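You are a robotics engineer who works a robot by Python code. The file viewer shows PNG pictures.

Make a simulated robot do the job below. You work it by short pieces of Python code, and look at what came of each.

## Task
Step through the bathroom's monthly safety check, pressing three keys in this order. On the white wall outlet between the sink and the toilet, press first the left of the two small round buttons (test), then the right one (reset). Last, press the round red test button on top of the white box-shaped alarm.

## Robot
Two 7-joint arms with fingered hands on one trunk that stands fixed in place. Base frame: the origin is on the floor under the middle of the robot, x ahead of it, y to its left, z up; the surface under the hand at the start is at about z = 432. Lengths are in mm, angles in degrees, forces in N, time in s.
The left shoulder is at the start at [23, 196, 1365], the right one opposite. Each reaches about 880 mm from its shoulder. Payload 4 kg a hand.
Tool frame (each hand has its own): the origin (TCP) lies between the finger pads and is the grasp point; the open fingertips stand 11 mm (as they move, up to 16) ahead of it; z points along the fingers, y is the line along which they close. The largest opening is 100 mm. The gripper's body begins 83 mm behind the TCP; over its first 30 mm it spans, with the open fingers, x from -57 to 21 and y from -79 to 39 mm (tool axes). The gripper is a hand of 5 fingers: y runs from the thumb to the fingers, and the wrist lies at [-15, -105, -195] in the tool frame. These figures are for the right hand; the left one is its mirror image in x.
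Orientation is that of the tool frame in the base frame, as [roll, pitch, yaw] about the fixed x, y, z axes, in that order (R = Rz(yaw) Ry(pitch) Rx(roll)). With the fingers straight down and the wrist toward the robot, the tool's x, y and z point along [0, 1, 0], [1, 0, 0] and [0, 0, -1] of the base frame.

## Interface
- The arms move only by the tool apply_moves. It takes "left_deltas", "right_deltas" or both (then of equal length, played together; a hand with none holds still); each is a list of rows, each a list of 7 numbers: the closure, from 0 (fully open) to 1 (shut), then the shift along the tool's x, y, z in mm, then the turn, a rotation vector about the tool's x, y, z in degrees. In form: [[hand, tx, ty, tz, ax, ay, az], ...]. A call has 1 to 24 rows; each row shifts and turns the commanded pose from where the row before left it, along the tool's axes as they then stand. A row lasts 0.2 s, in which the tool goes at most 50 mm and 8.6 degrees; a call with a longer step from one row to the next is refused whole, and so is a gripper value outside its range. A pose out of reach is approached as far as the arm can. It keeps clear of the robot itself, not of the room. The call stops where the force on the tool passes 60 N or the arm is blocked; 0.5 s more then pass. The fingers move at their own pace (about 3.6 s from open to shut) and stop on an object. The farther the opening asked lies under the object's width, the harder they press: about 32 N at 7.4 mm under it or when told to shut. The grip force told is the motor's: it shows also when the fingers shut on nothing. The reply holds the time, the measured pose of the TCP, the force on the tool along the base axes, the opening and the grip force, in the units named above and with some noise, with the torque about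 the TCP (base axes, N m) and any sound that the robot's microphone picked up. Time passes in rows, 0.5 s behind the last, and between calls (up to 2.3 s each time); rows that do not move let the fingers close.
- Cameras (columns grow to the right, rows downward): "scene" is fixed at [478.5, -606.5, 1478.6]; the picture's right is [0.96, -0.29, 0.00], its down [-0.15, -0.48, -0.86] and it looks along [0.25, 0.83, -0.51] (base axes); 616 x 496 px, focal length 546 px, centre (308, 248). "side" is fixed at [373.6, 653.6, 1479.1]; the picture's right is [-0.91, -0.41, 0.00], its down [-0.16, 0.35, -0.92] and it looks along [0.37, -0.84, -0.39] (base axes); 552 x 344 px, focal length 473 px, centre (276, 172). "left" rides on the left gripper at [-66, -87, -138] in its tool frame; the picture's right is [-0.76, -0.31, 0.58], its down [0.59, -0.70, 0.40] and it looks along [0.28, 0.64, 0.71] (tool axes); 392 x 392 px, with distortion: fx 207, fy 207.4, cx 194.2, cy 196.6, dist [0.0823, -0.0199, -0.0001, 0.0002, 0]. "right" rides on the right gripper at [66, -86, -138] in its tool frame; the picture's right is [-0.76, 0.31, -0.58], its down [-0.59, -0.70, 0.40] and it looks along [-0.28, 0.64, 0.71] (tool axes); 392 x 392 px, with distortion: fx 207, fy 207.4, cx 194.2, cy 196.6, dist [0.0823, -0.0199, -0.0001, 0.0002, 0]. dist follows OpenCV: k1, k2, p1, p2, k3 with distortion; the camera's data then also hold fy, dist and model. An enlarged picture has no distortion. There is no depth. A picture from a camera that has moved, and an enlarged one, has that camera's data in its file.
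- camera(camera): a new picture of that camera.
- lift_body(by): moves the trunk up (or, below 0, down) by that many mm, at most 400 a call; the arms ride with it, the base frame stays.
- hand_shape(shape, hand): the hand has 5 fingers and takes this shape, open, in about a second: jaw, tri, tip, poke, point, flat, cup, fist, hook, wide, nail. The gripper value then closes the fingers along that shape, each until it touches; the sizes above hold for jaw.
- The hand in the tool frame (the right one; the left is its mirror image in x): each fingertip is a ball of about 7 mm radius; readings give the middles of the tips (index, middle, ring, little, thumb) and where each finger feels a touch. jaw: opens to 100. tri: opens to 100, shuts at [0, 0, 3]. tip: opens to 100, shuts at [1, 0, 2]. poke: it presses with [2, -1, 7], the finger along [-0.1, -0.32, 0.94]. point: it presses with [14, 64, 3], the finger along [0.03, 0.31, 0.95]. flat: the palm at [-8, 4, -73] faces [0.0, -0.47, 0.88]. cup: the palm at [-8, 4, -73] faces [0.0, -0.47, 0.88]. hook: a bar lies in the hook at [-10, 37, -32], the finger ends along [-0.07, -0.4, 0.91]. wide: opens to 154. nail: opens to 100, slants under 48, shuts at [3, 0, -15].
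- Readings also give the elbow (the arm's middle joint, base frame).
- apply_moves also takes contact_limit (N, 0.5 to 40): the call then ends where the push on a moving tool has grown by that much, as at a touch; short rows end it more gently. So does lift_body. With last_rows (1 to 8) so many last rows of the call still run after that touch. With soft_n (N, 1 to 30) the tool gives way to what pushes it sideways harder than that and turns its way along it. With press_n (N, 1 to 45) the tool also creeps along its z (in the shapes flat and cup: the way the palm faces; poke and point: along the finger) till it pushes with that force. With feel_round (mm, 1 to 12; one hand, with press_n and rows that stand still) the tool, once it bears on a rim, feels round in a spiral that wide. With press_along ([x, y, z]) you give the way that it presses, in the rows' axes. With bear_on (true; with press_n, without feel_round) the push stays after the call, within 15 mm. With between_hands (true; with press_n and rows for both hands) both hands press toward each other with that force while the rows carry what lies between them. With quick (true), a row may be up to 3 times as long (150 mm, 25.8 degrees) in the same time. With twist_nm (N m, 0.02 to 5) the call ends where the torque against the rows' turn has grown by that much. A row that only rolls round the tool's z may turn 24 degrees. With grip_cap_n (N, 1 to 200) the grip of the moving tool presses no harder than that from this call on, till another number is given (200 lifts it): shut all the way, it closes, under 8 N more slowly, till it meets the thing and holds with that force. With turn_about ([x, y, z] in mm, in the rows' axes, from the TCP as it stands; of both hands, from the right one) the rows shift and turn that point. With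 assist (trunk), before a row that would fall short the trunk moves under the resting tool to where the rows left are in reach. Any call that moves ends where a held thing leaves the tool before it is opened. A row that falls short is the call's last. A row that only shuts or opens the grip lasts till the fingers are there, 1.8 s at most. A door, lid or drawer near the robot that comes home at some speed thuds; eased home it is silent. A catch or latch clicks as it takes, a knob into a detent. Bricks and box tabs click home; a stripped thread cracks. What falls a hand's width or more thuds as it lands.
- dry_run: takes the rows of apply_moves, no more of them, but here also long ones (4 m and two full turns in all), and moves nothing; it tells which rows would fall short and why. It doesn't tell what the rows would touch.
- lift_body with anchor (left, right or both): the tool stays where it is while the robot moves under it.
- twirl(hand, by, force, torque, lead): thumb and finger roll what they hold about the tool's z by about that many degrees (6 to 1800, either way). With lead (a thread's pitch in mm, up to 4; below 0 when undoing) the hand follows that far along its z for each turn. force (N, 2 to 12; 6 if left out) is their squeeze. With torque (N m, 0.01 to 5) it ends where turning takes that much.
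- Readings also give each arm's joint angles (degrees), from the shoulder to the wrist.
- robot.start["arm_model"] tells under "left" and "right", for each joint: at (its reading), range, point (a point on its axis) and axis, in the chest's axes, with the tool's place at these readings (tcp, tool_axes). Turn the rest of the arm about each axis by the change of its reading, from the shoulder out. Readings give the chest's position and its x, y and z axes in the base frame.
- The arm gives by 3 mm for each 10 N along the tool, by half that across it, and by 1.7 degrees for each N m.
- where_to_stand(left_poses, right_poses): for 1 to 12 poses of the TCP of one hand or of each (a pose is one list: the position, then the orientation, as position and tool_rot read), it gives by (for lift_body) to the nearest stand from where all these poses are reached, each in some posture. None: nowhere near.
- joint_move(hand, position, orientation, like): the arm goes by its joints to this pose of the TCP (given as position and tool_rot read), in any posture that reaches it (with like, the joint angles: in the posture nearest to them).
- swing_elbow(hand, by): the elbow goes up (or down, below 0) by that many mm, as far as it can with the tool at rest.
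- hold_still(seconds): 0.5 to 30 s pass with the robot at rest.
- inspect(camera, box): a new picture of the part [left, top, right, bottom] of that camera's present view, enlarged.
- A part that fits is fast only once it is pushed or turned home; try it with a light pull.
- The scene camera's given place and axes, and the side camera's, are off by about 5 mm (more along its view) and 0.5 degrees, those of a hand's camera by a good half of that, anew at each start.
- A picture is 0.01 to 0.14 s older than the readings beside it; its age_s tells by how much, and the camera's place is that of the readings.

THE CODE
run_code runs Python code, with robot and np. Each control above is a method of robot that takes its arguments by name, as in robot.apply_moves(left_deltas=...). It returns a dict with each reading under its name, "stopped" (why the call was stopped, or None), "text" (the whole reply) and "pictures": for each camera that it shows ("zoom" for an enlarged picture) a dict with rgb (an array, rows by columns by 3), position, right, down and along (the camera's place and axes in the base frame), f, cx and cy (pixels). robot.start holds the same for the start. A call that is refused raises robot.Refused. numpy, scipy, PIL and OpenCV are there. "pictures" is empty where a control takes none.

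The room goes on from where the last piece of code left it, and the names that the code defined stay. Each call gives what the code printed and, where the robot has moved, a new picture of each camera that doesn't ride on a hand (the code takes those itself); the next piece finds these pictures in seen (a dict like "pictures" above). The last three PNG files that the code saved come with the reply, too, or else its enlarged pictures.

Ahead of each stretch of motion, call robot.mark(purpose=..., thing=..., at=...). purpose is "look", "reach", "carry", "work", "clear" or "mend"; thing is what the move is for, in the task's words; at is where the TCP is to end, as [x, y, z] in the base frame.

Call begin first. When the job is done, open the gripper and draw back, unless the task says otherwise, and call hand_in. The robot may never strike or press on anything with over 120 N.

Request:
begin()

```text
The code runs in /workdir/runs/start0.
clock: 0.0
left_position: [562.5, 265.0, 1303.8]
left_tool_rot: [-179.9, -0.1, 89.9]
left_ft_force: [-0.9, -0.3, 0.3]
left_wrist_torque: [0.0, -0.01, 0.01]
left_gripper_width: 99.8
left_gripper_force: 0.0
left_shape: jaw
left_fingertips: [[-6.3, 54.7, 0.1], [10.8, 55.9, 4.5], [28.0, 58.1, 0.1], [43.4, 52.9, -20.5], [0.5, -57.5, 3.0]]
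left_joint angles: [69.8, 46.0, -37.3, 99.6, 54.9, -99.2, 32.8]
left_elbow: [267.1, 428.2, 1299.9]
right_position: [489.8, -173.6, 1214.7]
right_tool_rot: [179.9, 0.0, 89.9]
right_ft_force: [-0.7, -0.7, 0.4]
right_wrist_torque: [0.01, 0.0, 0.0]
right_gripper_width: 100.1
right_gripper_force: 0.0
right_shape: jaw
right_fingertips: [[5.8, 54.6, -0.2], [-11.0, 56.8, 4.4], [-27.6, 57.2, 0.3], [-43.0, 53.4, -21.7], [0.2, -57.9, 3.1]]
right_joint angles: [65.1, 49.3, -51.8, 121.7, 51.9, -95.9, 57.1]
right_elbow: [249.3, -441.9, 1277.7]
trunk travel left (down, up): [-562.0, 185.0]
chest position: [-8.4, -0.1, 1367.9]
chest axes: [[1.0, -0.0004, -0.0003], [0.0004, 1.0, 0.0004], [0.0003, -0.0004, 1.0]]
at 0 s; pictures: scene, side
```

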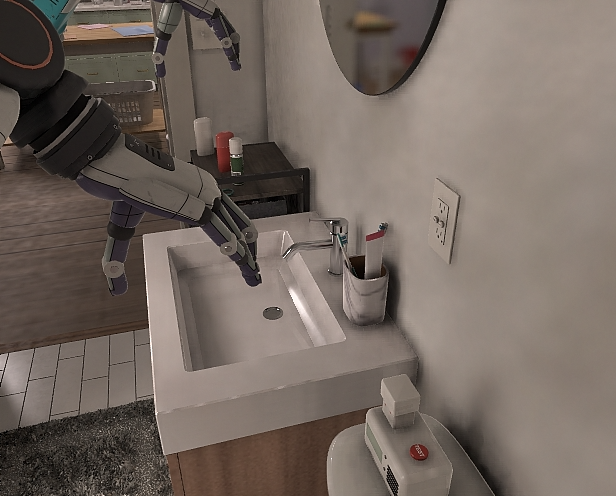

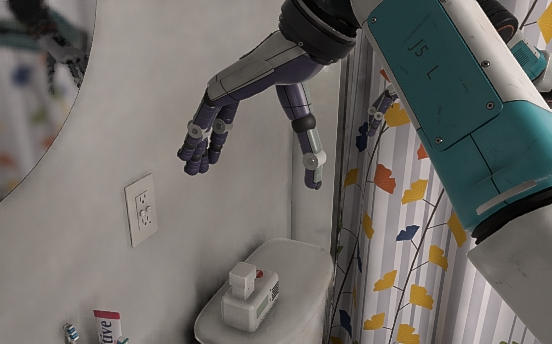

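```python
from PIL import Image
import cv2
print(robot.start.keys())
print(robot.start['arm_model'])
P=robot.start['pictures']
for k,v in P.items(): print(k,{a:b for a,b in v.items() if a!='rgb'})
z1=robot.inspect(camera='scene',box=[400,170,500,270])
z2=robot.inspect(camera='side',box=[100,168,184,252])
z3=robot.inspect(camera='scene',box=[355,370,475,490])
for z in (z1,z2,z3): print(z['text'], {a:(b if a!='rgb' else b.shape) for a,b in z['pictures']['zoom'].items()})
```

```text
dict_keys(['stopped', 'text', 'clock', 'left_position', 'left_tool_rot', 'left_ft_force', 'left_wrist_torque', 'left_gripper_width', 'left_gripper_force', 'left_shape', 'left_fingertips', 'left_joint angles', 'left_elbow', 'right_position', 'right_tool_rot', 'right_ft_force', 'right_wrist_torque', 'right_gripper_width', 'right_gripper_force', 'right_shape', 'right_fingertips', 'right_joint angles', 'right_elbow', 'trunk travel left (down, up)', 'chest position', 'chest axes', 'pictures', 'arm_model'])
{'left': {'at': [69.77, 45.96, -37.3, 99.6, 54.94, -99.24, 32.76], 'range': [[-66.0, 170.0], [-23.0, 147.0], [-147.0, 147.0], [2.0, 144.0], [-164.0, 164.0], [-115.0, 115.0], [-172.0, 172.0]], 'point': [[31.9, 125.7, -3.2], [31.9, 196.7, -3.2], [98.8, 270.7, -28.6], [276.0, 430.5, -69.8], [356.8, 395.7, -11.0], [479.8, 280.5, 123.1], [512.6, 280.6, 79.0]], 'axis': [[0.0, -1.0, 0.0004], [0.3539, 0.0003, 0.9353], [-0.6502, -0.7188, 0.2463], [0.3204, -0.5533, -0.7689], [-0.5709, 0.5349, -0.6228], [-0.4347, -0.8405, -0.3234], [-0.5958, -0.0009, 0.8031]], 'slides': [False, False, False, False, False, False, False], 'tcp': [583.5, 265.7, -72.6], 'tool_axes': [[0.0, 1.0, 0.0012], [1.0, 0.0, -0.0075], [-0.0075, 0.0012, -1.0]]}, 'right': {'at': [65.1, 49.31, -51.81, 121.75, 51.9, -95.95, 57.07], 'range': [[-66.0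, 170.0], [-23.0, 147.0], [-147.0, 147.0], [2.0, 144.0], [-164.0, 164.0], [-115.0, 115.0], [-172.0, 172.0]], 'point': [[31.9, -124.7, -3.1], [31.9, -195.7, -3.1], [92.5, -273.8, -31.8], [258.4, -440.4, -89.7], [324.4, -367.2, -51.1], [404.8, -187.3, 36.0], [437.6, -187.4, -8.1]], 'axis': [[0.0, -1.0, 0.0004], [-0.4289, -0.0003, -0.9034], [0.589, -0.7583, -0.2793], [-0.0864, -0.4028, 0.9112], [0.3734, 0.8349, 0.4044], [0.6735, -0.5438, 0.5007], [0.5959, -0.0015, -0.8031]], 'slides': [False, False, False, False, False, False, False], 'tcp': [508.6, -172.6, -159.7], 'tool_axes': [[0.001, 1.0, -0.0012], [1.0, -0.001, -0.0074], [-0.0074, -0.0012, -1.0]]}}
scene {'position': array([ 478.5, -606.5, 1478.6]), 'right': array([ 0.9575, -0.2886,  0.    ]), 'down': array([-0.1459, -0.4842, -0.8627]), 'along': array([ 0.2489,  0.826 , -0.5057]), 'f': 546.3, 'cx': 308.0, 'cy': 248.0, 'age_s': 0.038}
right {'position': array([ 402.1, -106.9, 1353.8]), 'right': array([ 0.3054, -0.7571,  0.5774]), 'down': array([-0.7043, -0.5877, -0.3982]), 'along': array([ 0.6409, -0.2851, -0.7127]), 'f': 207.0, 'cx': 194.2, 'cy': 196.6, 'fy': 207.4, 'dist': array([ 0.0823, -0.0199, -0.0001,  0.0002,  0.    ]), 'model': 'radial', 'age_s': 0.053}
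left {'position': array([ 475.8,  197.2, 1440.8]), 'right': array([-0.307 , -0.7549, -0.5795]), 'down': array([-0.7026,  0.5905, -0.397 ]), 'along': array([ 0.6419,  0.2852, -0.7118]), 'f': 207.0, 'cx': 194.2, 'cy': 196.6, 'fy': 207.4, 'dist': array([ 0.0823, -0.0199, -0.0001,  0.0002,  0.    ]), 'model': 'radial', 'age_s': 0.037}
side {'position': array([ 373.6,  653.6, 1479.1]), 'right': array([-0.9139, -0.406 ,  0.    ]), 'down': array([-0.1564,  0.352 , -0.9228]), 'along': array([ 0.3747, -0.8433, -0.3852]), 'f': 472.6, 'cx': 276.0, 'cy': 172.0, 'age_s': 0.032}
4.96 times; it has an f, cx and cy of its own {'position': array([ 478.5, -606.5, 1478.6]), 'right': array([ 0.9575, -0.2886,  0.    ]), 'down': array([-0.1459, -0.4842, -0.8627]), 'along': array([ 0.2489,  0.826 , -0.5057]), 'f': 2709.9, 'cx': -396.3, 'cy': 386.9, 'age_s': 0.038, 'rgb': (496, 616, 3)}
4.10 times; it has an f, cx and cy of its own {'position': array([ 373.6,  653.6, 1479.1]), 'right': array([-0.9139, -0.406 ,  0.    ]), 'down': array([-0.1564,  0.352 , -0.9228]), 'along': array([ 0.3747, -0.8433, -0.3852]), 'f': 1935.3, 'cx': 824.8, 'cy': 16.4, 'age_s': 0.032, 'rgb': (344, 552, 3)}
4.13 times; it has an f, cx and cy of its own {'position': array([ 478.5, -606.5, 1478.6]), 'right': array([ 0.9575, -0.2886,  0.    ]), 'down': array([-0.1459, -0.4842, -0.8627]), 'along': array([ 0.2489,  0.826 , -0.5057]), 'f': 2258.2, 'cx': -134.3, 'cy': -504.3, 'age_s': 0.038, 'rgb': (496, 616, 3)}
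at 0 s; pictures: 002_zoom.png, 003_zoom.png, 004_zoom.png
```

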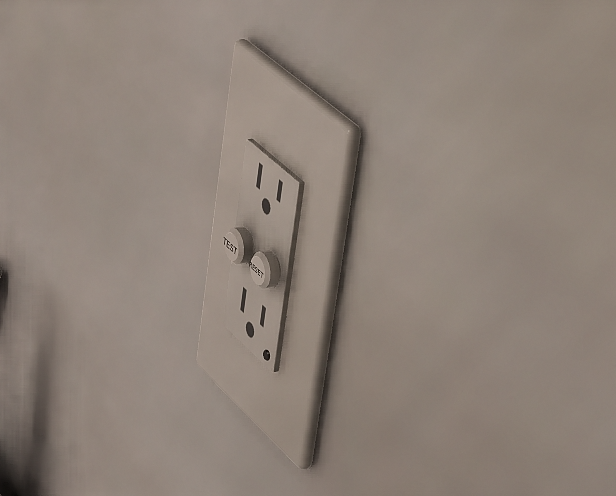

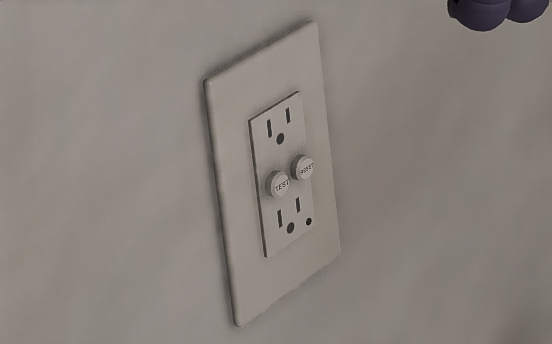

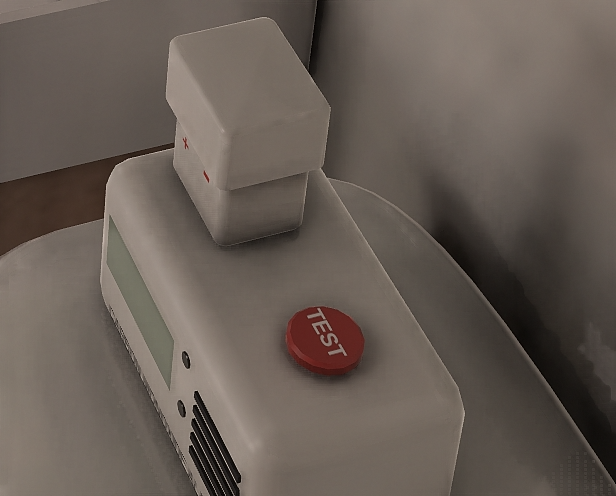

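```python
def ray(p,u,v):
    if 'dist' in p and p.get('dist') is not None:
        K=np.array([[p['f'],0,p['cx']],[0,p.get('fy',p['f']),p['cy']],[0,0,1]])
        x,y=cv2.undistortPoints(np.array([[[u,v]]],float),K,np.array(p['dist'],float))[0,0]
    else:
        x,y=(u-p['cx'])/p['f'],(v-p['cy'])/p['f']
    d=p['right']*x+p['down']*y+p['along']
    return np.array(p['position'],float),d/np.linalg.norm(d)
def tri(rs):
    A=np.zeros((3,3));b=np.zeros(3)
    for o,d in rs:
        M=np.eye(3)-np.outer(d,d);A+=M;b+=M@o
    X=np.linalg.solve(A,b)
    return X,[round(float(np.linalg.norm(np.cross(X-o,d))),1) for o,d in rs]
def proj(p,X):
    d=np.array(X)-p['position'];z=d@p['along'];x=d@p['right']/z;y=d@p['down']/z
    if p.get('dist') is not None:
        k=p['dist'];r2=x*x+y*y;s=1+k[0]*r2+k[1]*r2*r2;x*=s;y*=s
    return np.array([p['cx']+p['f']*x,p['cy']+p.get('fy',p['f'])*y])
def zoom(c,box): return robot.inspect(camera=c,box=box)['pictures']['zoom']
def save(p,name,s=1):
    im=Image.fromarray(np.asarray(p['rgb'],np.uint8))
    im.resize((int(im.width*s),int(im.height*s)),Image.LANCZOS).save(name)
a1=z1['pictures']['zoom'];a2=z2['pictures']['zoom'];a3=z3['pictures']['zoom']
for n,u1,u2 in [('test',(231,246),(281,185)),('reset',(258,269),(306,168)),('g1',(266,206),(280,139)),('g2',(250,329),(290,228)),('led',(266,355),(309,221)),('TL',(240,40),(206,81)),('BR',(305,468),(341,253))]:
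    print(n,tri([ray(a1,*u1),ray(a2,*u2)]))
a4=zoom('side',[210,250,300,340]);save(a4,'a4.png',2)
pr=robot.camera(camera='right')['pictures']['right'];pl=robot.camera(camera='left')['pictures']['left']
save(pr,'r.png',2);save(pl,'l.png',2)
```

```text
test (array([ 890.67197736,   66.58750652, 1085.60617716]), [3.1, 3.1])
reset (array([ 890.72734518,   49.42649774, 1085.9412148 ]), [3.0, 3.0])
g1 (array([ 895.82464074,   58.04954377, 1103.00746995]), [3.0, 3.0])
g2 (array([ 896.21190307,   57.98338805, 1059.02902362]), [2.9, 2.9])
led (array([ 895.62437553,   45.64291067, 1056.4113494 ]), [3.0, 3.0])
TL (array([ 900.18794719,   93.02175758, 1144.22949373]), [3.2, 3.2])
BR (array([ 899.8799326 ,   21.81412811, 1027.19450495]), [2.4, 2.4])
at 0 s; pictures: a4.png, r.png, l.png
```

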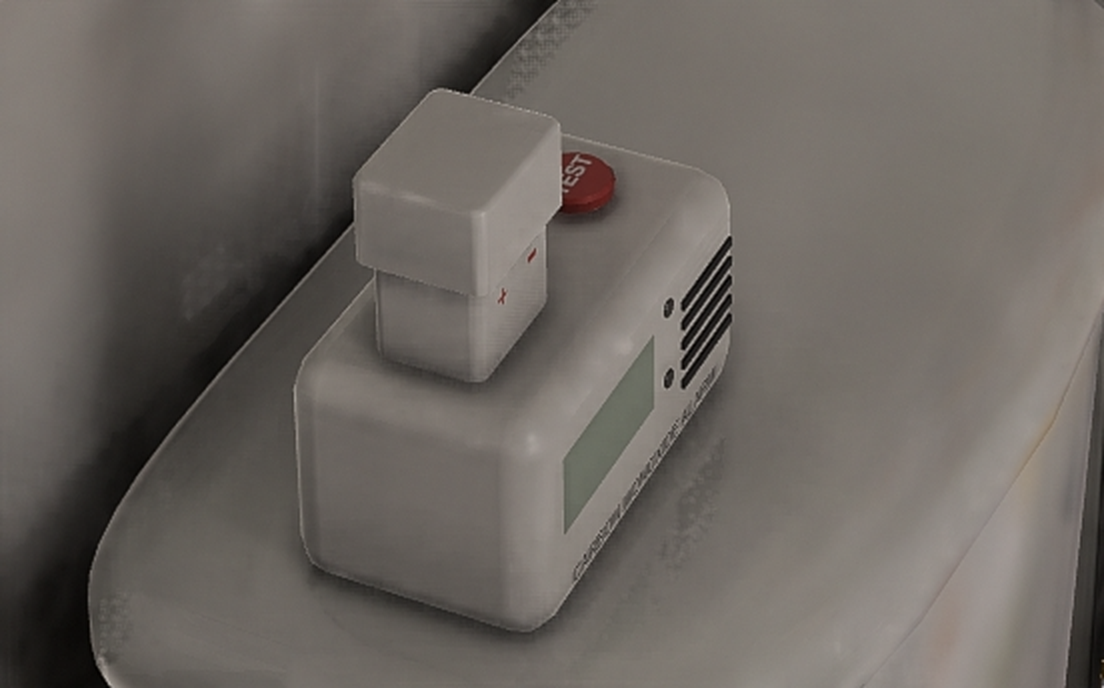

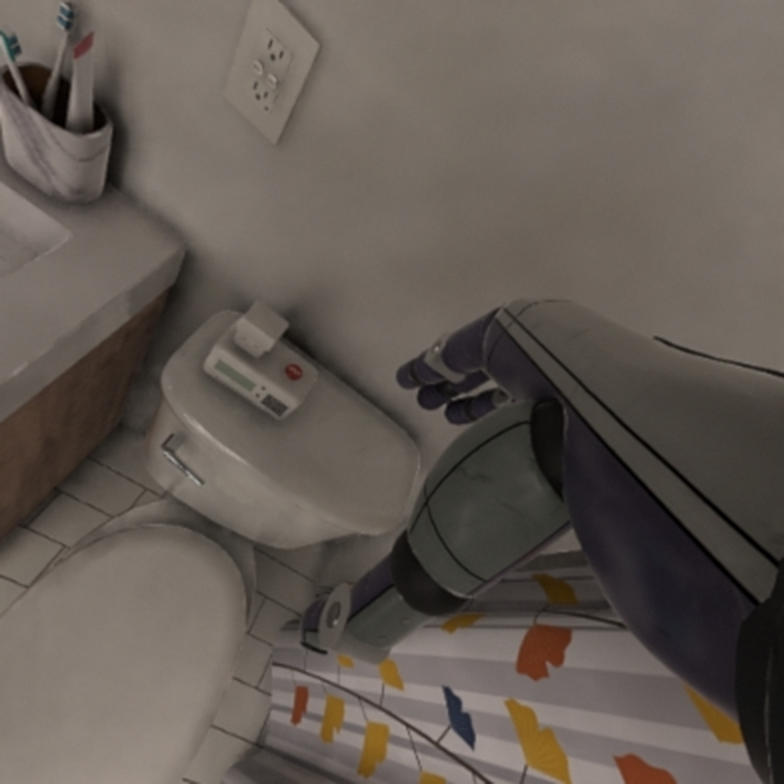

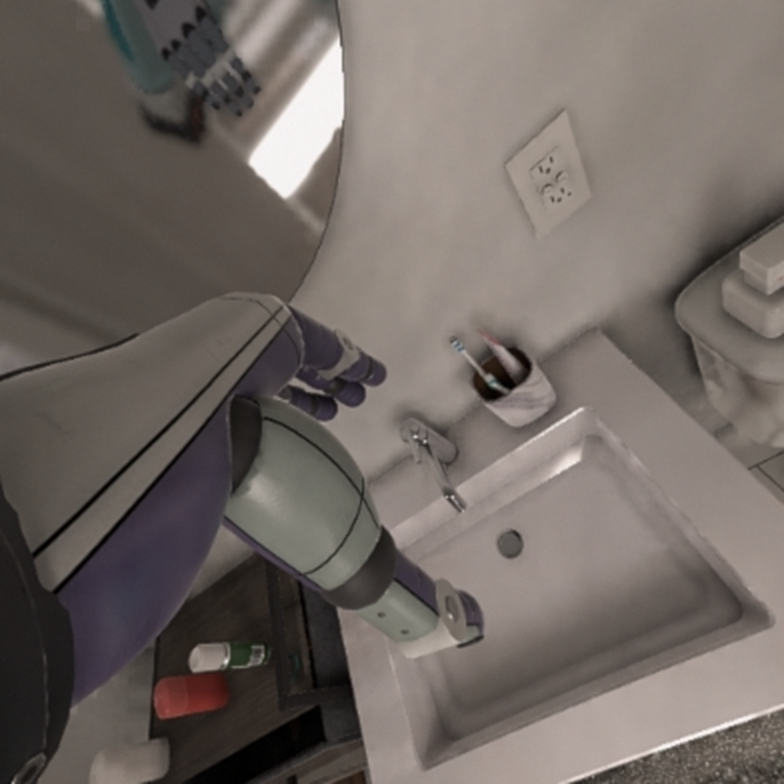

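```python
b1=zoom('right',[100,0,172,72]);save(b1,'b1.png',2)
b2=zoom('left',[240,52,312,124]);save(b2,'b2.png',2)
b3=zoom('right',[95,143,167,215]);save(b3,'b3.png',2)
```

```text
at 0 s; pictures: b1.png, b2.png, b3.png
```

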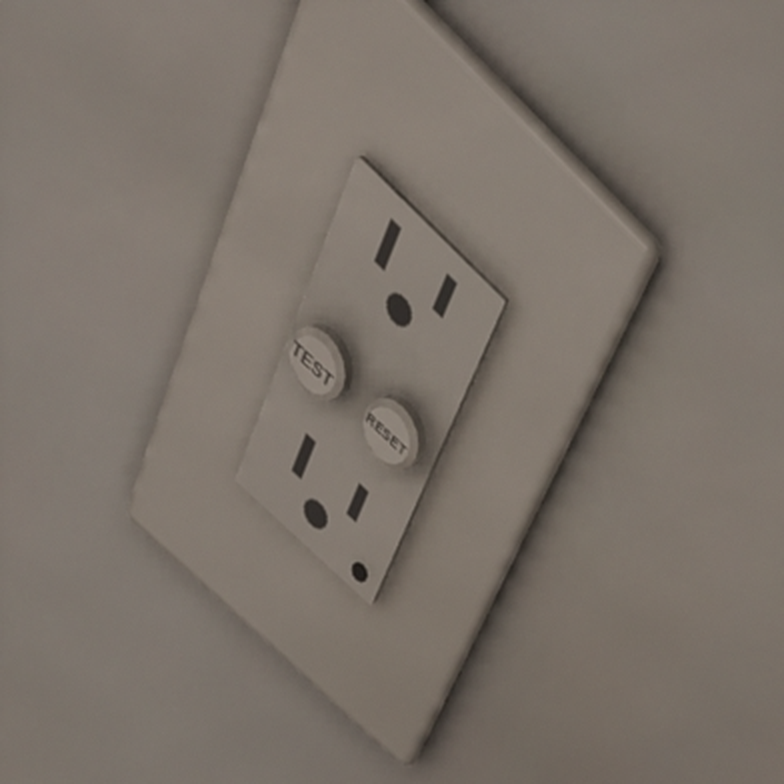

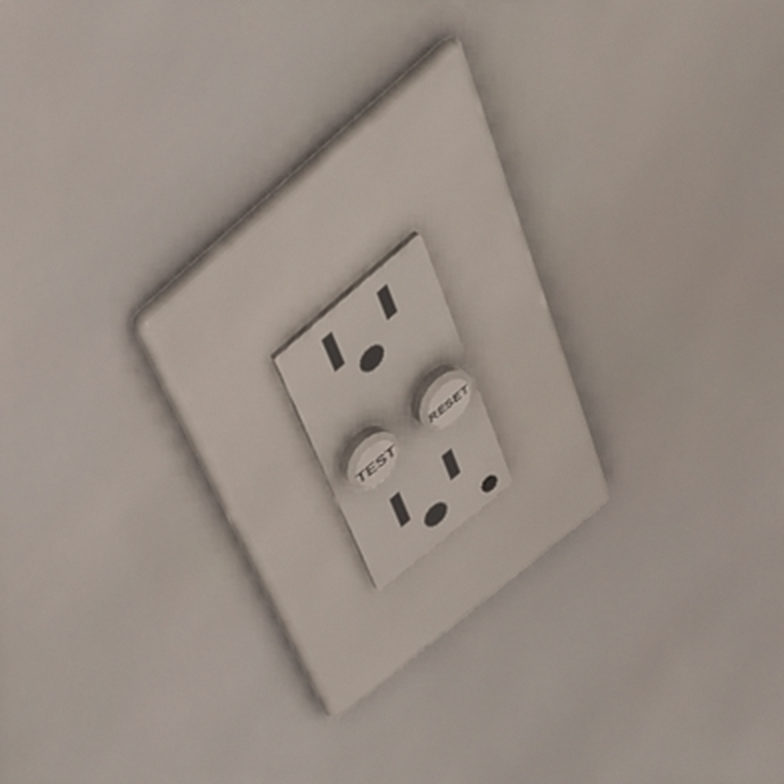

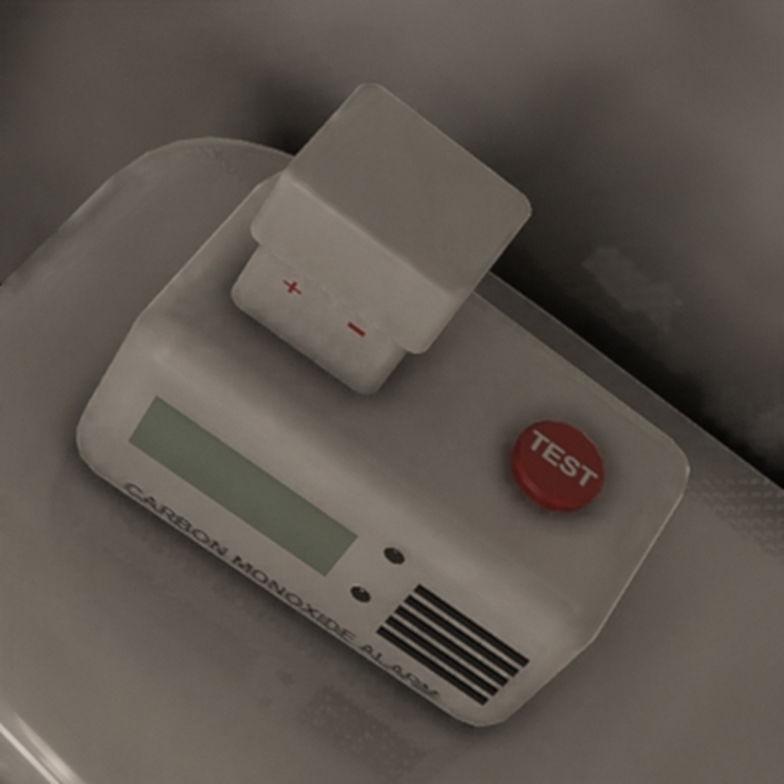

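```python
h=lambda u,v:(u/2,v/2)
obs={'test':[(a1,(231,246)),(a2,(281,185)),(b1,h(313,364)),(b2,h(376,465))],
'reset':[(a1,(258,269)),(a2,(306,168)),(b1,h(387,435)),(b2,h(448,404))],
'g1':[(a1,(266,206)),(a2,(280,139)),(b1,h(399,309)),(b2,h(372,358))],
'g2':[(a1,(250,329)),(a2,(290,228)),(b1,h(315,513)),(b2,h(436,514))],
'led':[(a1,(266,355)),(a2,(309,221)),(b1,h(359,571)),(b2,h(489,483))],
'red':[(a3,(326,336)),(a4,h(576,177)),(b3,h(562,459))],
'plus':[(a3,(185,143)),(a4,h(502,296)),(b3,h(291,287))],
'minus':[(a3,(206,176)),(a4,h(532,256)),(b3,h(356,329))],
'l1':[(a3,(186,359)),(a4,h(669,307)),(b3,h(394,555))],
'l2':[(a3,(182,409)),(a4,h(669,378)),(b3,h(360,594))],
'capFR':[(a3,(226,130)),(a4,h(558,120)),(b3,h(453,296))],
'capBR':[(a3,(329,104)),(a4,h(437,90)),(b3,h(531,208))],
}
pts={}
for n,o in obs.items():
    X,e=tri([ray(p,*u) for p,u in o]);pts[n]=X
    print(n,X.round(1),e, tri([ray(p,*u) for p,u in o[2:]])[0].round(1) if len(o)>3 else '')
print({a:b for a,b in b1.items() if a!='rgb'})
```

```text
test [ 889.4   66.1 1086.2] [2.8, 3.7, 2.2, 2.9] [ 882.1   65.5 1090.9]
reset [ 889.5   48.9 1086.4] [2.5, 3.7, 2.0, 2.9] [ 882.3   48.5 1090.7]
g1 [ 894.7   57.3 1103.7] [2.8, 3.5, 2.1, 2.9] [ 887.4   56.8 1108.3]
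g2 [ 894.9   57.3 1059.7] [2.6, 3.6, 2.2, 3.1] [ 887.2   56.8 1065.1]
led [ 894.4   45.1 1057.1] [2.8, 3.6, 2.2, 2.8] [ 887.1   44.9 1062.3]
red [ 777.3 -158.2  849.1] [2.0, 2.1, 0.8] 
plus [759.9 -77.8 864.9] [2.2, 3.2, 1.4] 
minus [759.8 -96.  866.5] [2.1, 2.9, 1.1] 
l1 [ 736.7 -138.   827.7] [1.9, 3.1, 1.3] 
l2 [ 736.9 -138.3  801.9] [1.9, 3.2, 1.6] 
capFR [ 757.9 -109.7  903.5] [2.0, 2.9, 1.3] 
capBR [ 796.3 -110.4  903.4] [1.2, 2.6, 1.5] 
{'position': array([ 402.1, -106.9, 1353.8]), 'right': array([ 0.3054, -0.7571,  0.5774]), 'down': array([-0.7043, -0.5877, -0.3982]), 'along': array([ 0.6409, -0.2851, -0.7127]), 'f': 1164.7, 'cx': 510.7, 'cy': 1056.7, 'age_s': 0.053}
at 0 s; pictures: none, as the robot has not moved
```

```python
from scipy.spatial.transform import Rotation as Rot, Slerp
S=P['scene'];D=P['side']
for n,o in {'sinkcornerBR':[(S,(417,356)),(pr,h(186,248)),(pl,h(597,328))],
 'paste top':[(S,(376,235)),(D,(107,312)),(pr,h(85,40)),(pl,h(487,335))],
 'brush':[(S,(343,235)),(pr,h(8,38))],
 'spout':[(S,(286,256)),(pl,h(460,508))],
 'drain':[(S,(272,313)),(pl,h(510,543))],
 'tap top':[(S,(338,221)),(pl,h(412,428))]}.items():
    X,e=tri([ray(p,*u) for p,u in o]);print(n,X.round(0),e)
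TIP=np.array([14,64,3.]);FD=np.array([.03,.31,.95]);FD/=np.linalg.norm(FD)
R0=np.array([[0,1,0],[1,0,0],[0,0,-1.]]).T
def Rof(up,yaw,roll=0):
    R=Rot.from_euler('z',yaw,degrees=True).as_matrix()@Rot.from_euler('y',-up,degrees=True).as_matrix()@R0
    return R@Rot.from_rotvec(FD*np.radians(roll)).as_matrix()
def pose(tip,R,T=TIP): return list((np.array(tip)-R@T).round(1))+list(Rot.from_matrix(R).as_euler('xyz',degrees=True).round(1))
for up in (45,55,72):
  for yaw in (0,15):
    R=Rof(up,yaw)
    print(up,yaw,(R@FD).round(2),robot.where_to_stand(right_poses=[pose([895,66,1087],R),pose([850,49,1087],R)])['text'])
    R=Rof(up,-yaw/2)
    print('   L',robot.where_to_stand(left_poses=[pose([895,49,1087],R,TIP*[-1,1,1])])['text'])
for up in (-18,0,15,25):
    R=Rof(up,0)
    print(up,(R@FD).round(2),robot.where_to_stand(right_poses=[pose([777,-158,840],R),pose([777,-158,920],R)])['text'])
```

```text
sinkcornerBR [892.  75. 792.] [3.9, 3.3, 1.5]
paste top [858. 213. 988.] [4.5, 2.9, 4.5, 2.0]
brush [807. 250. 971.] [0.1, 0.1]
spout [731. 402. 849.] [0.3, 0.3]
drain [694. 397. 703.] [1.0, 1.0]
tap top [848. 390. 926.] [1.3, 1.3]
45 0 [ 0.89  0.03 -0.45] by: -400.0
   L by: -400.0
45 15 [ 0.85  0.26 -0.45] by: -400.0
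   L by: -400.0
55 0 [ 0.96  0.03 -0.29] by: -500.0
   L by: -500.0
55 15 [ 0.92  0.28 -0.29] by: -500.0
   L by: -500.0
72 0 [1.   0.03 0.  ] by: -500.0
   L by: -500.0
72 15 [0.96 0.29 0.  ] by: -500.0
   L by: -500.0
-18 [ 0.    0.03 -1.  ] by: -400.0
0 [ 0.31  0.03 -0.95] by: -400.0
15 [ 0.55  0.03 -0.84] by: -300.0
25 [ 0.68  0.03 -0.73] by: -300.0
at 0 s; pictures: scene, side
```

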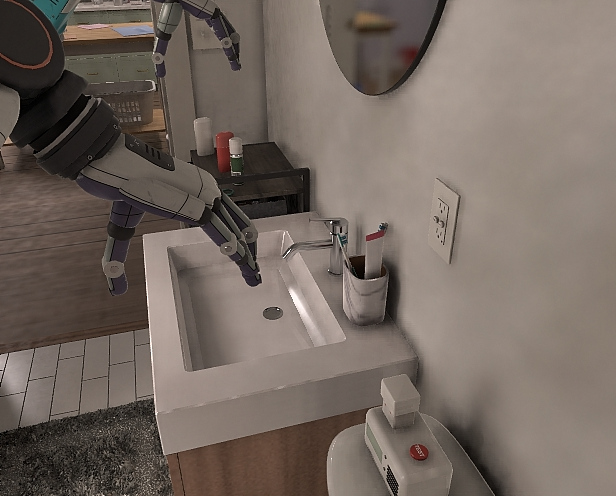

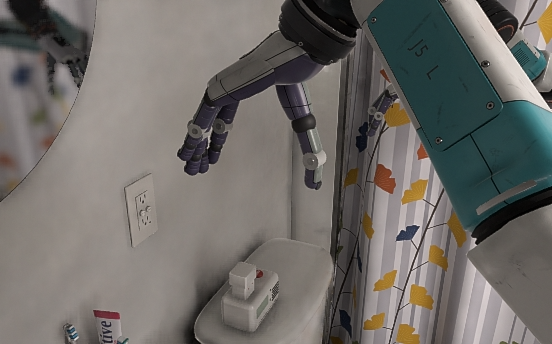

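```python
def cur(r,hand='right'):
    return np.array(r[hand+'_position'],float),Rot.from_euler('xyz',r[hand+'_tool_rot'],degrees=True).as_matrix()
def row(p0,Ra,p1,Rb,g=0):
    return [g]+list(Ra.T@(np.array(p1)-p0))+list(Rot.from_matrix(Ra.T@Rb).as_rotvec(degrees=True))
p0,Rc=cur(robot.start)
for up,yaw in ((45,15),(55,15),(62,10),(72,10)):
    R=Rof(up,yaw)
    print(up,yaw,robot.dry_run(right_deltas=[row(p0,Rc,np.array([888,66,1087])-R@TIP,R)])['text'])
for up in (-18,0,10):
    R=Rof(up,0)
    print(up,robot.dry_run(right_deltas=[row(p0,Rc,np.array([777,-158,850])-R@TIP,R)])['text'])
for up in (40,45,50,55,60,72):
  for roll in (0,30,60,-30):
    R=Rof(up,12,roll)
    print(up,roll,(R@FD).round(2),'wrist',(np.array([888,66,1087])+R@(np.array([-15,-105,-195])-TIP)).round(0),robot.where_to_stand(right_poses=[pose([890,66,1087],R)])['text'])
```

```text
45 15 right hand would fall short: row 1 (row 1: the arm is stretched; short by 36.0 mm and 4.0 degrees; the last pose is in reach with the trunk moved by -100.0 mm; with assist the robot looks for a place from which the rows are in reach)
right fingertips at the last pose, as now bent (base frame): [[882.0, 57.0, 1081.0], [891.0, 41.0, 1080.0], [892.0, 24.0, 1082.0], [879.0, 5.0, 1094.0], [808.0, 31.0, 999.0]]
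55 15 right hand would fall short: row 1 (row 1: the arm is stretched; short by 53.0 mm and 7.0 degrees; the last pose is in reach with the trunk moved by -150.0 mm; with assist the robot looks for a place from which the rows are in reach)
right fingertips at the last pose, as now bent (base frame): [[883.0, 57.0, 1080.0], [892.0, 42.0, 1079.0], [893.0, 24.0, 1081.0], [878.0, 5.0, 1090.0], [824.0, 35.0, 985.0]]
62 10 right hand would fall short: row 1 (row 1: the arm is stretched; short by 58.0 mm and 7.0 degrees; the last pose is in reach with the trunk moved by -150.0 mm; with assist the robot looks for a place from which the rows are in reach)
right fingertips at the last pose, as now bent (base frame): [[883.0, 58.0, 1079.0], [890.0, 42.0, 1079.0], [890.0, 24.0, 1081.0], [872.0, 6.0, 1087.0], [834.0, 43.0, 978.0]]
72 10 right hand would fall short: row 1 (row 1: the arm is stretched; short by 78.0 mm and 12.0 degrees; the last pose is in reach with the trunk moved by -350.0 mm; with assist the robot looks for a place from which the rows are in reach)
right fingertips at the last pose, as now bent (base frame): [[884.0, 58.0, 1078.0], [891.0, 42.0, 1078.0], [891.0, 24.0, 1080.0], [872.0, 6.0, 1082.0], [853.0, 46.0, 969.0]]
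-18 right hand would fall short: row 1 (row 1: the arm is stretched; short by 49.0 mm and 2.0 degrees; the last pose is in reach with the trunk moved by -150.0 mm; with assist the robot looks for a place from which the rows are in reach)
right fingertips at the last pose, as now bent (base frame): [[769.0, -166.0, 854.0], [770.0, -183.0, 850.0], [771.0, -200.0, 854.0], [774.0, -215.0, 875.0], [661.0, -172.0, 887.0]]
0 right hand would fall short: row 1 (row 1: the arm is stretched; short by 3.0 mm and 0.0 degrees; the last pose is in reach with the trunk moved by -150.0 mm; with assist the robot looks for a place from which the rows are in reach)
right fingertips at the last pose, as now bent (base frame): [[768.0, -166.0, 852.0], [770.0, -183.0, 848.0], [770.0, -200.0, 852.0], [766.0, -215.0, 873.0], [655.0, -172.0, 849.0]]
10 every row is in reach
right fingertips at the last pose, as now bent (base frame): [[768.0, -166.0, 850.0], [770.0, -183.0, 847.0], [770.0, -200.0, 851.0], [762.0, -215.0, 871.0], [657.0, -172.0, 828.0]]
40 0 [ 0.82  0.21 -0.53] wrist [ 643.  -16. 1130.] by: -400.0
40 30 [ 0.82  0.21 -0.53] wrist [ 632.   36. 1133.] by: -400.0
40 60 [ 0.82  0.21 -0.53] wrist [ 636.   82. 1158.] by: None
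40 -30 [ 0.82  0.21 -0.53] wrist [ 666.  -59. 1150.] by: -400.0
45 0 [ 0.87  0.21 -0.45] wrist [ 640.  -16. 1108.] by: -400.0
45 30 [ 0.87  0.21 -0.45] wrist [ 629.   35. 1110.] by: -400.0
45 60 [ 0.87  0.21 -0.45] wrist [ 631.   81. 1136.] by: -400.0
45 -30 [ 0.87  0.21 -0.45] wrist [ 662.  -59. 1128.] by: -400.0
50 0 [ 0.9   0.22 -0.37] wrist [ 639.  -16. 1085.] by: -400.0
50 30 [ 0.9   0.22 -0.37] wrist [ 628.   35. 1088.] by: -400.0
50 60 [ 0.9   0.22 -0.37] wrist [ 628.   80. 1114.] by: -400.0
50 -30 [ 0.9   0.22 -0.37] wrist [ 659.  -60. 1107.] by: -400.0
55 0 [ 0.93  0.23 -0.29] wrist [ 641.  -16. 1062.] by: -500.0
55 30 [ 0.93  0.23 -0.29] wrist [ 629.   35. 1065.] by: -500.0
55 60 [ 0.93  0.23 -0.29] wrist [ 626.   80. 1092.] by: -400.0
55 -30 [ 0.93  0.23 -0.29] wrist [ 658.  -60. 1085.] by: -400.0
60 0 [ 0.95  0.23 -0.21] wrist [ 644.  -16. 1040.] by: -500.0
60 30 [ 0.95  0.23 -0.21] wrist [ 632.   36. 1042.] by: -500.0
60 60 [ 0.95  0.23 -0.21] wrist [ 627.   80. 1070.] by: -400.0
60 -30 [ 0.95  0.23 -0.21] wrist [ 660.  -60. 1063.] by: -500.0
72 0 [0.97 0.24 0.  ] wrist [659. -12. 987.] by: -500.0
72 30 [0.97 0.24 0.  ] wrist [646.  39. 990.] by: -500.0
72 60 [0.97 0.24 0.  ] wrist [ 636.   82. 1018.] by: -500.0
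72 -30 [0.97 0.24 0.  ] wrist [ 670.  -58. 1012.] by: -500.0
at 0 s; pictures: scene, side
```

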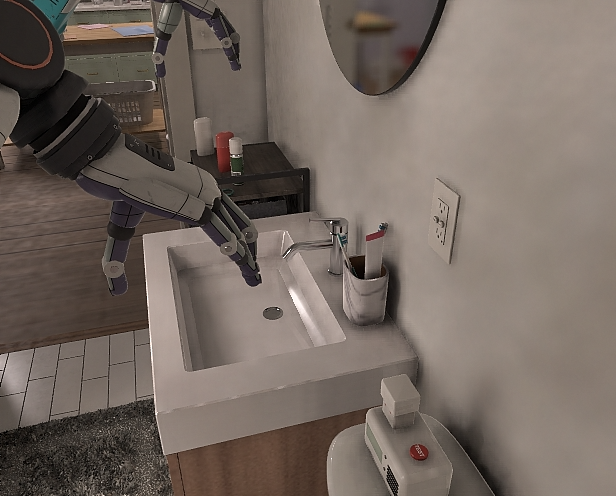

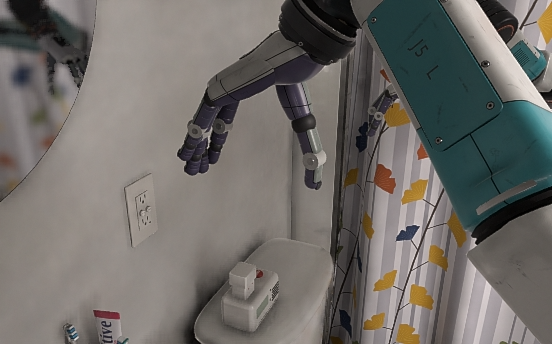

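```python
import re
for up,yaw in ((50,12),(56,12),(62,12)):
  for x in (875,890,905,920,935,950):
    R=Rof(up,yaw)
    t=robot.dry_run(right_deltas=[row(p0,Rc,np.array([x,66,1087])-R@TIP,R)])['text']
    print(up,yaw,x,t.split('\n')[0][60:175])
for up in (-10,0):
  for x,z in ((777,835),(800,835),(820,835)):
    R=Rof(up,0)
    print(up,x,robot.dry_run(right_deltas=[row(p0,Rc,np.array([x,-158,z])-R@TIP,R)])['text'].split('\n')[0][60:175])
```

```text
50 12 875 hed; short by 31.0 mm and 4.0 degrees; the last pose is in reach with the trunk moved by -200.0 mm; with assist the
50 12 890 hed; short by 42.0 mm and 5.0 degrees; the last pose is in reach with the trunk moved by -100.0 mm; with assist the
50 12 905 hed; short by 54.0 mm and 6.0 degrees; the last pose is in reach with the trunk moved by -150.0 mm; with assist the
50 12 920 hed; short by 67.0 mm and 7.0 degrees; the last pose is in reach with the trunk moved by -200.0 mm; with assist the
50 12 935 hed; short by 81.0 mm and 8.0 degrees; the last pose is in reach with the trunk moved by -250.0 mm; with assist the
50 12 950 hed; short by 96.0 mm and 9.0 degrees; the last pose is in reach with the trunk moved by -300.0 mm; with assist the
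56 12 875 hed; short by 40.0 mm and 5.0 degrees; the last pose is in reach with the trunk moved by -100.0 mm; with assist the
56 12 890 hed; short by 52.0 mm and 7.0 degrees; the last pose is in reach with the trunk moved by -150.0 mm; with assist the
56 12 905 hed; short by 65.0 mm and 8.0 degrees; the last pose is in reach with the trunk moved by -200.0 mm; with assist the
56 12 920 hed; short by 79.0 mm and 10.0 degrees; the last pose is in reach with the trunk moved by -200.0 mm; with assist th
56 12 935 hed; short by 93.0 mm and 11.0 degrees; the last pose is in reach with the trunk moved by -250.0 mm; with assist th
56 12 950 hed; short by 102.0 mm and 11.0 degrees; the last pose is in reach with the trunk moved by -300.0 mm; with assist t
62 12 875 hed; short by 50.0 mm and 7.0 degrees; the last pose is in reach with the trunk moved by -250.0 mm; with assist the
62 12 890 hed; short by 59.0 mm and 8.0 degrees; the last pose is in reach with the trunk moved by -300.0 mm; with assist the
62 12 905 hed; short by 71.0 mm and 9.0 degrees; the last pose is in reach with the trunk moved by -200.0 mm; with assist the
62 12 920 hed; short by 83.0 mm and 10.0 degrees; the last pose is in reach with the trunk moved by -250.0 mm; with assist th
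62 12 935 hed; short by 99.0 mm and 12.0 degrees; the last pose is in reach with the trunk moved by -300.0 mm; with assist th
62 12 950 hed; short by 113.0 mm and 13.0 degrees; the last pose is in reach with the trunk moved by -350.0 mm; with assist t
-10 777 hed; short by 34.0 mm and 1.0 degrees; the last pose is in reach with the trunk moved by -200.0 mm; with assist the
-10 800 hed; short by 57.0 mm and 1.0 degrees; the last pose is in reach with the trunk moved by -150.0 mm; with assist the
-10 820 hed; short by 75.0 mm and 2.0 degrees; the last pose is in reach with the trunk moved by -200.0 mm; with assist the
0 777 hed; short by 12.0 mm and 0.0 degrees; the last pose is in reach with the trunk moved by -150.0 mm; with assist the
0 800 hed; short by 35.0 mm and 0.0 degrees; the last pose is in reach with the trunk moved by -200.0 mm; with assist the
0 820 hed; short by 54.0 mm and 0.0 degrees; the last pose is in reach with the trunk moved by -100.0 mm; with assist the
at 0 s; pictures: scene, side
```

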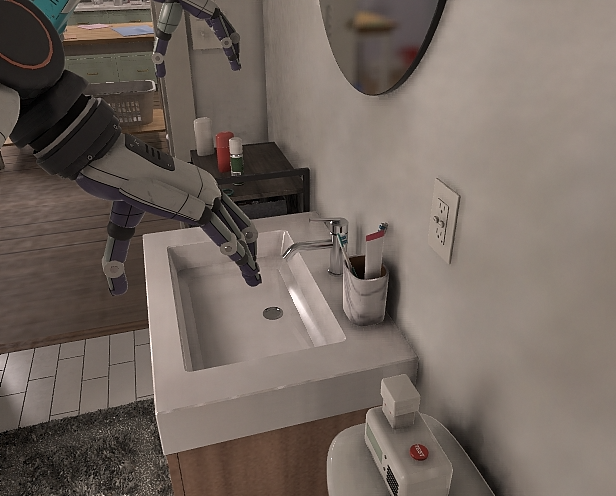

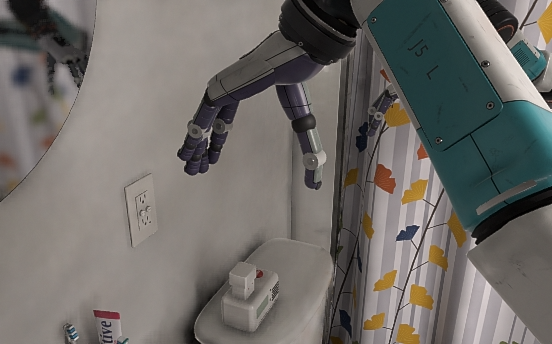

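```python
robot.mark(purpose='reach',thing='left (test) button of the wall outlet',at=[490,-174,985])
r=robot.lift_body(by=-230);print(r['text'])
r=robot.hand_shape(shape='point',hand='right');print(r['text'])
```

```text
clock: 3.3
left_position: [563.1, 266.2, 1074.4]
left_tool_rot: [179.8, -0.1, 90.0]
left_ft_force: [0.3, 0.5, 0.0]
left_wrist_torque: [0.02, -0.05, 0.0]
left_gripper_width: 99.8
left_gripper_force: 0.0
left_shape: jaw
left_fingertips: [[-6.3, 54.7, 0.1], [10.8, 55.9, 4.5], [28.0, 58.1, 0.1], [43.4, 52.9, -20.5], [0.5, -57.5, 3.0]]
left_joint angles: [68.2, 43.4, -26.5, 106.1, 51.3, -106.9, 31.6]
left_elbow: [290.6, 421.2, 1040.1]
right_position: [488.5, -173.9, 986.9]
right_tool_rot: [179.8, 0.0, 89.9]
right_ft_force: [-0.2, 0.1, 0.5]
right_wrist_torque: [0.01, -0.01, -0.03]
right_gripper_width: 100.1
right_gripper_force: 0.1
right_shape: jaw
right_fingertips: [[5.8, 54.6, -0.2], [-11.0, 56.8, 4.4], [-27.6, 57.2, 0.3], [-43.0, 53.4, -21.7], [0.2, -57.9, 3.1]]
right_joint angles: [58.5, 44.1, -36.7, 127.8, 47.0, -106.5, 53.0]
right_elbow: [274.1, -421.8, 993.5]
trunk travel left (down, up): [-332.0, 415.0]
chest position: [19.5, -0.2, 1138.3]
chest axes: [[0.996, -0.0006, -0.0893], [0.0006, 1.0, 0.0003], [0.0893, -0.0003, 0.996]]
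clock: 4.9
left_position: [562.8, 265.3, 1073.4]
left_tool_rot: [179.9, -0.1, 90.0]
left_ft_force: [-0.8, 0.2, 0.0]
left_wrist_torque: [0.0, 0.01, -0.03]
left_gripper_width: 99.8
left_gripper_force: 0.1
left_shape: jaw
left_fingertips: [[-6.3, 54.7, 0.1], [10.8, 55.9, 4.5], [28.0, 58.1, 0.1], [43.4, 52.9, -20.5], [0.5, -57.5, 3.0]]
left_joint angles: [68.1, 43.4, -26.6, 106.0, 51.3, -106.9, 31.5]
left_elbow: [291.4, 421.1, 1039.7]
right_position: [489.0, -173.2, 985.3]
right_tool_rot: [179.9, 0.0, 89.9]
right_ft_force: [0.4, -0.3, -0.2]
right_wrist_torque: [-0.03, 0.02, 0.03]
right_gripper_width: 0.0
right_gripper_force: 0.0
right_shape: point
right_fingertips: [[14.8, 64.6, -5.0], [-9.8, -16.1, -37.1], [-23.3, -21.4, -46.9], [-35.0, -17.5, -46.6], [19.3, 32.4, -25.4]]
right_joint angles: [58.5, 44.0, -36.8, 127.7, 47.0, -106.5, 53.0]
right_elbow: [272.1, -422.9, 997.1]
trunk travel left (down, up): [-332.0, 415.0]
chest position: [20.0, -0.2, 1138.1]
chest axes: [[0.996, 0.0, -0.0897], [0.0, 1.0, 0.0003], [0.0897, -0.0003, 0.996]]
at 5 s; pictures: scene, side
```

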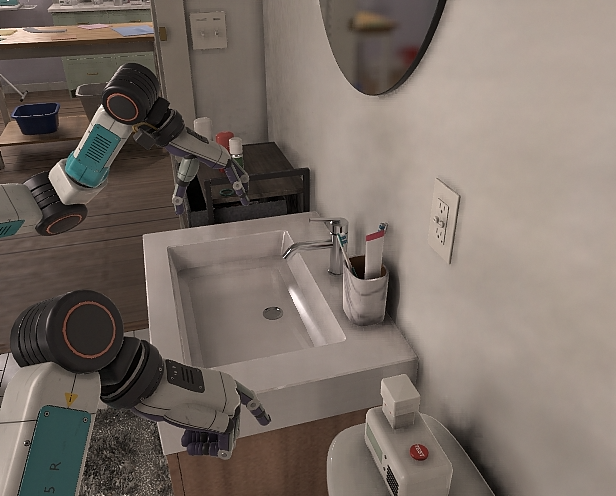

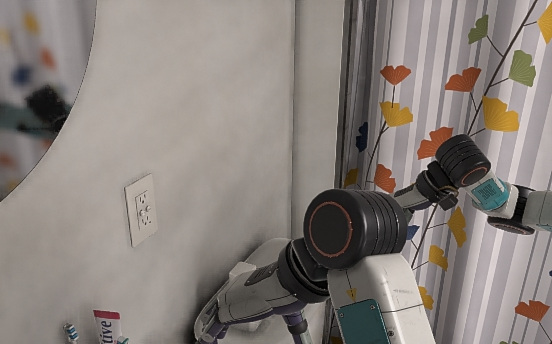

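```python
BALL=np.array([14.8,64.6,-5.0])
def path(p0,Ra,tips,Rs,vmax=42,wmax=7,g=0):
    """smooth path of the fingertip through way points, eased at both ends"""
    from scipy.interpolate import PchipInterpolator
    W=np.array([p0+Ra@BALL]+[np.array(t,float) for t in tips]);RR=Rot.from_matrix(np.array([Ra]+list(Rs)))
    d=np.r_[0,np.cumsum([max(np.linalg.norm(W[i+1]-W[i])/vmax,np.degrees((RR[i].inv()*RR[i+1]).magnitude())/wmax,1e-3) for i in range(len(W)-1)])]
    f=PchipInterpolator(d,W);sl=Slerp(d,RR)
    for n in range(max(2,int(d[-1])),60):
        w=np.minimum(1,np.minimum(np.arange(1,n+1),np.arange(n,0,-1))/3.);s=np.clip(np.r_[0,np.cumsum(w)]/w.sum()*d[-1],0,d[-1])
        Rm=sl(s).as_matrix();pp=f(s)-Rm@BALL
        rows=[row(pp[i],Rm[i],pp[i+1],Rm[i+1],g) for i in range(n)];A=np.array(rows)
        if np.linalg.norm(A[:,1:4],axis=1).max()<=vmax and np.linalg.norm(A[:,4:],axis=1).max()<=wmax: return [[float(x) for x in q] for q in rows]
def brief(r):
    p,R=cur(r);print('t',r['clock'],'stop',r['stopped'],'ball',(p+R@np.array(r['right_fingertips'][0])).round(1),'F',r['right_ft_force'])
    print('\n'.join(l for l in r['text'].split('\n') if not l.startswith(('left_','chest axes','trunk'))))
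RO=Rof(60,10)
p,Rc=cur(r)
rows=path(p,Rc,[[845,66,1087]],[RO]);print(len(rows))
print(robot.dry_run(right_deltas=rows+[[0]+list(RO.T@[50,0,0])+[0,0,0]])['text'])
pr2=robot.camera(camera='right')['pictures']['right'];pl2=robot.camera(camera='left')['pictures']['left']
def zat(c,pic,X,half):
    u=proj(pic,X);H,W=pic['rgb'].shape[:2]
    u=np.clip(u,[half,half],[W-half,H-half]).round().astype(int)
    return zoom(c,[int(u[0]-half),int(u[1]-half),int(u[0]+half),int(u[1]+half)])
c3=zat('right',pr2,[765,-125,850],50);save(c3,'c3.png',2)
save(pr2,'r.png',2);save(pl2,'l.png',2)
```

```text
12
every row is in reach
right fingertips at the last pose, as now bent (base frame): [[897.0, 66.0, 1085.0], [833.0, 30.0, 1030.0], [825.0, 15.0, 1032.0], [829.0, 4.0, 1034.0], [863.0, 65.0, 1066.0]]
at 5 s; pictures: scene, side, c3.png, r.png, l.png
```

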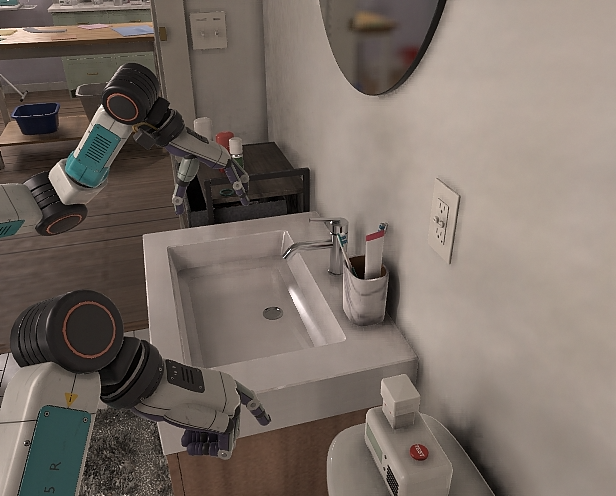

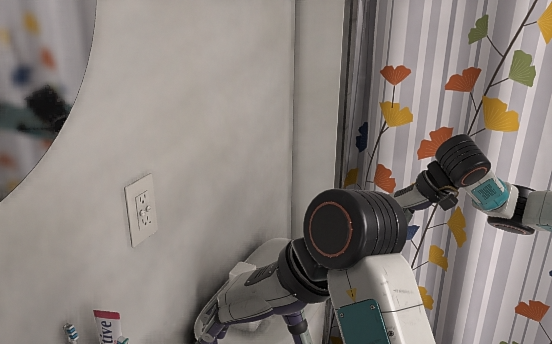

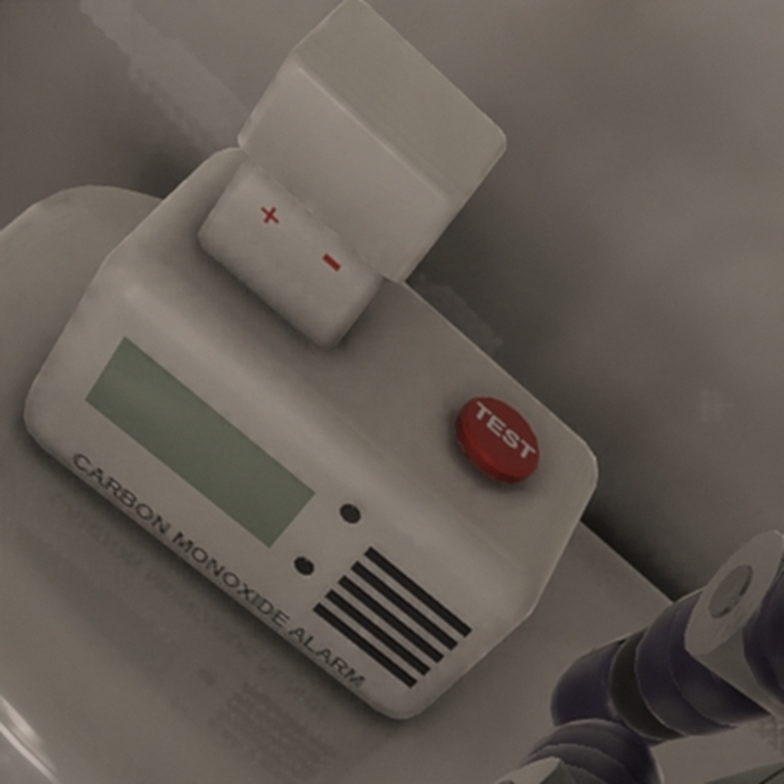

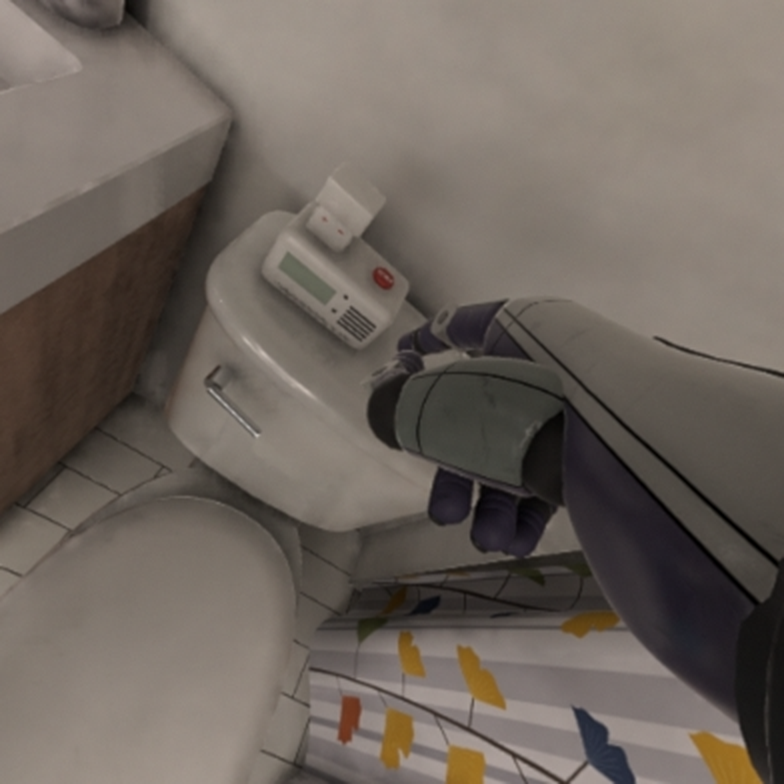

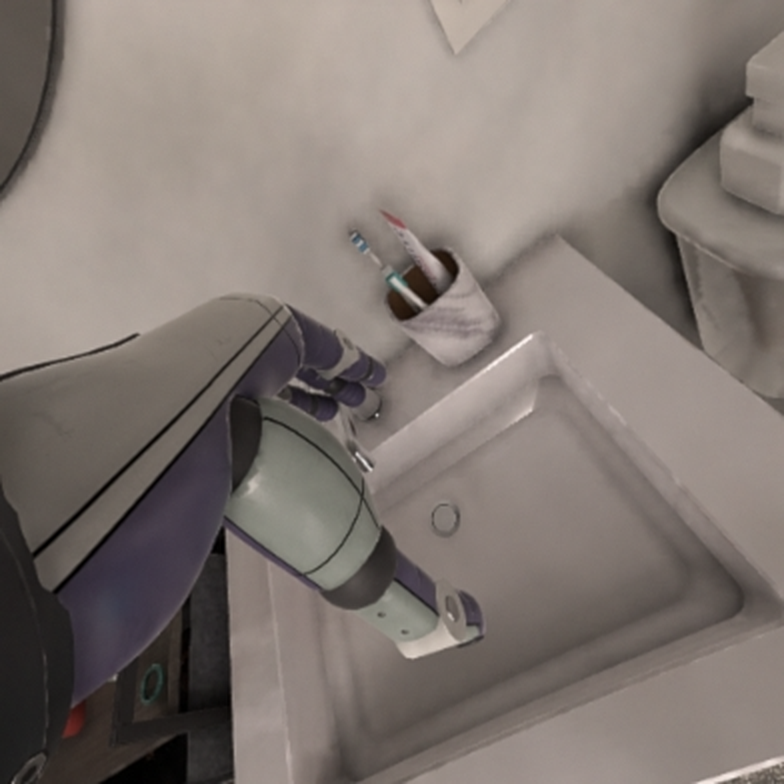

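```python
tgt=np.array([845,66,1087.])
robot.mark(purpose='reach',thing='left (test) button of the wall outlet',at=[float(x) for x in tgt-RO@BALL])
r=robot.apply_moves(right_deltas=rows);brief(r)
pr3=robot.camera(camera='right')['pictures']['right']
d1=zat('right',pr3,[880,58,1085],50);save(d1,'d1.png',2)
d2=zoom('scene',[380,175,470,265]);save(d2,'d2.png',2)
d3=zoom('side',[120,178,190,248]);save(d3,'d3.png',2)
p,Rc=cur(r);B=p+Rc@np.array(r['right_fingertips'][0])
for d in (d1,d2,d3): print('ball',(2*proj(d,B)).round(),'test',(2*proj(d,pts['test'])).round())
```

```text
t 7.8 stop None ball [ 844.5   65.7 1083.9] F [0.2, -0.7, 0.2]
clock: 7.8
right_position: [819.7, 47.5, 1029.2]
right_tool_rot: [120.0, 0.5, 100.0]
right_ft_force: [0.2, -0.7, 0.2]
right_wrist_torque: [0.03, 0.01, -0.03]
right_gripper_width: 0.0
right_gripper_force: 0.0
right_shape: point
right_fingertips: [[13.1, 61.3, -3.5], [-10.5, -18.6, -44.4], [-22.7, -21.5, -50.9], [-34.1, -19.8, -55.4], [16.4, 29.9, -23.7]]
right_joint angles: [66.3, 3.9, -50.7, 60.2, -36.4, -30.7, 76.4]
right_elbow: [359.3, -195.0, 982.3]
right joints allow a turn about the tool's z of: [90.0, -110.0]
chest position: [20.7, 2.2, 1137.8]
ball [408. 322.] test [342. 361.]
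ball [441. 531.] test [729. 473.]
ball [661. 415.] test [454. 356.]
at 8 s; pictures: scene, side, d1.png, d2.png, d3.png
```

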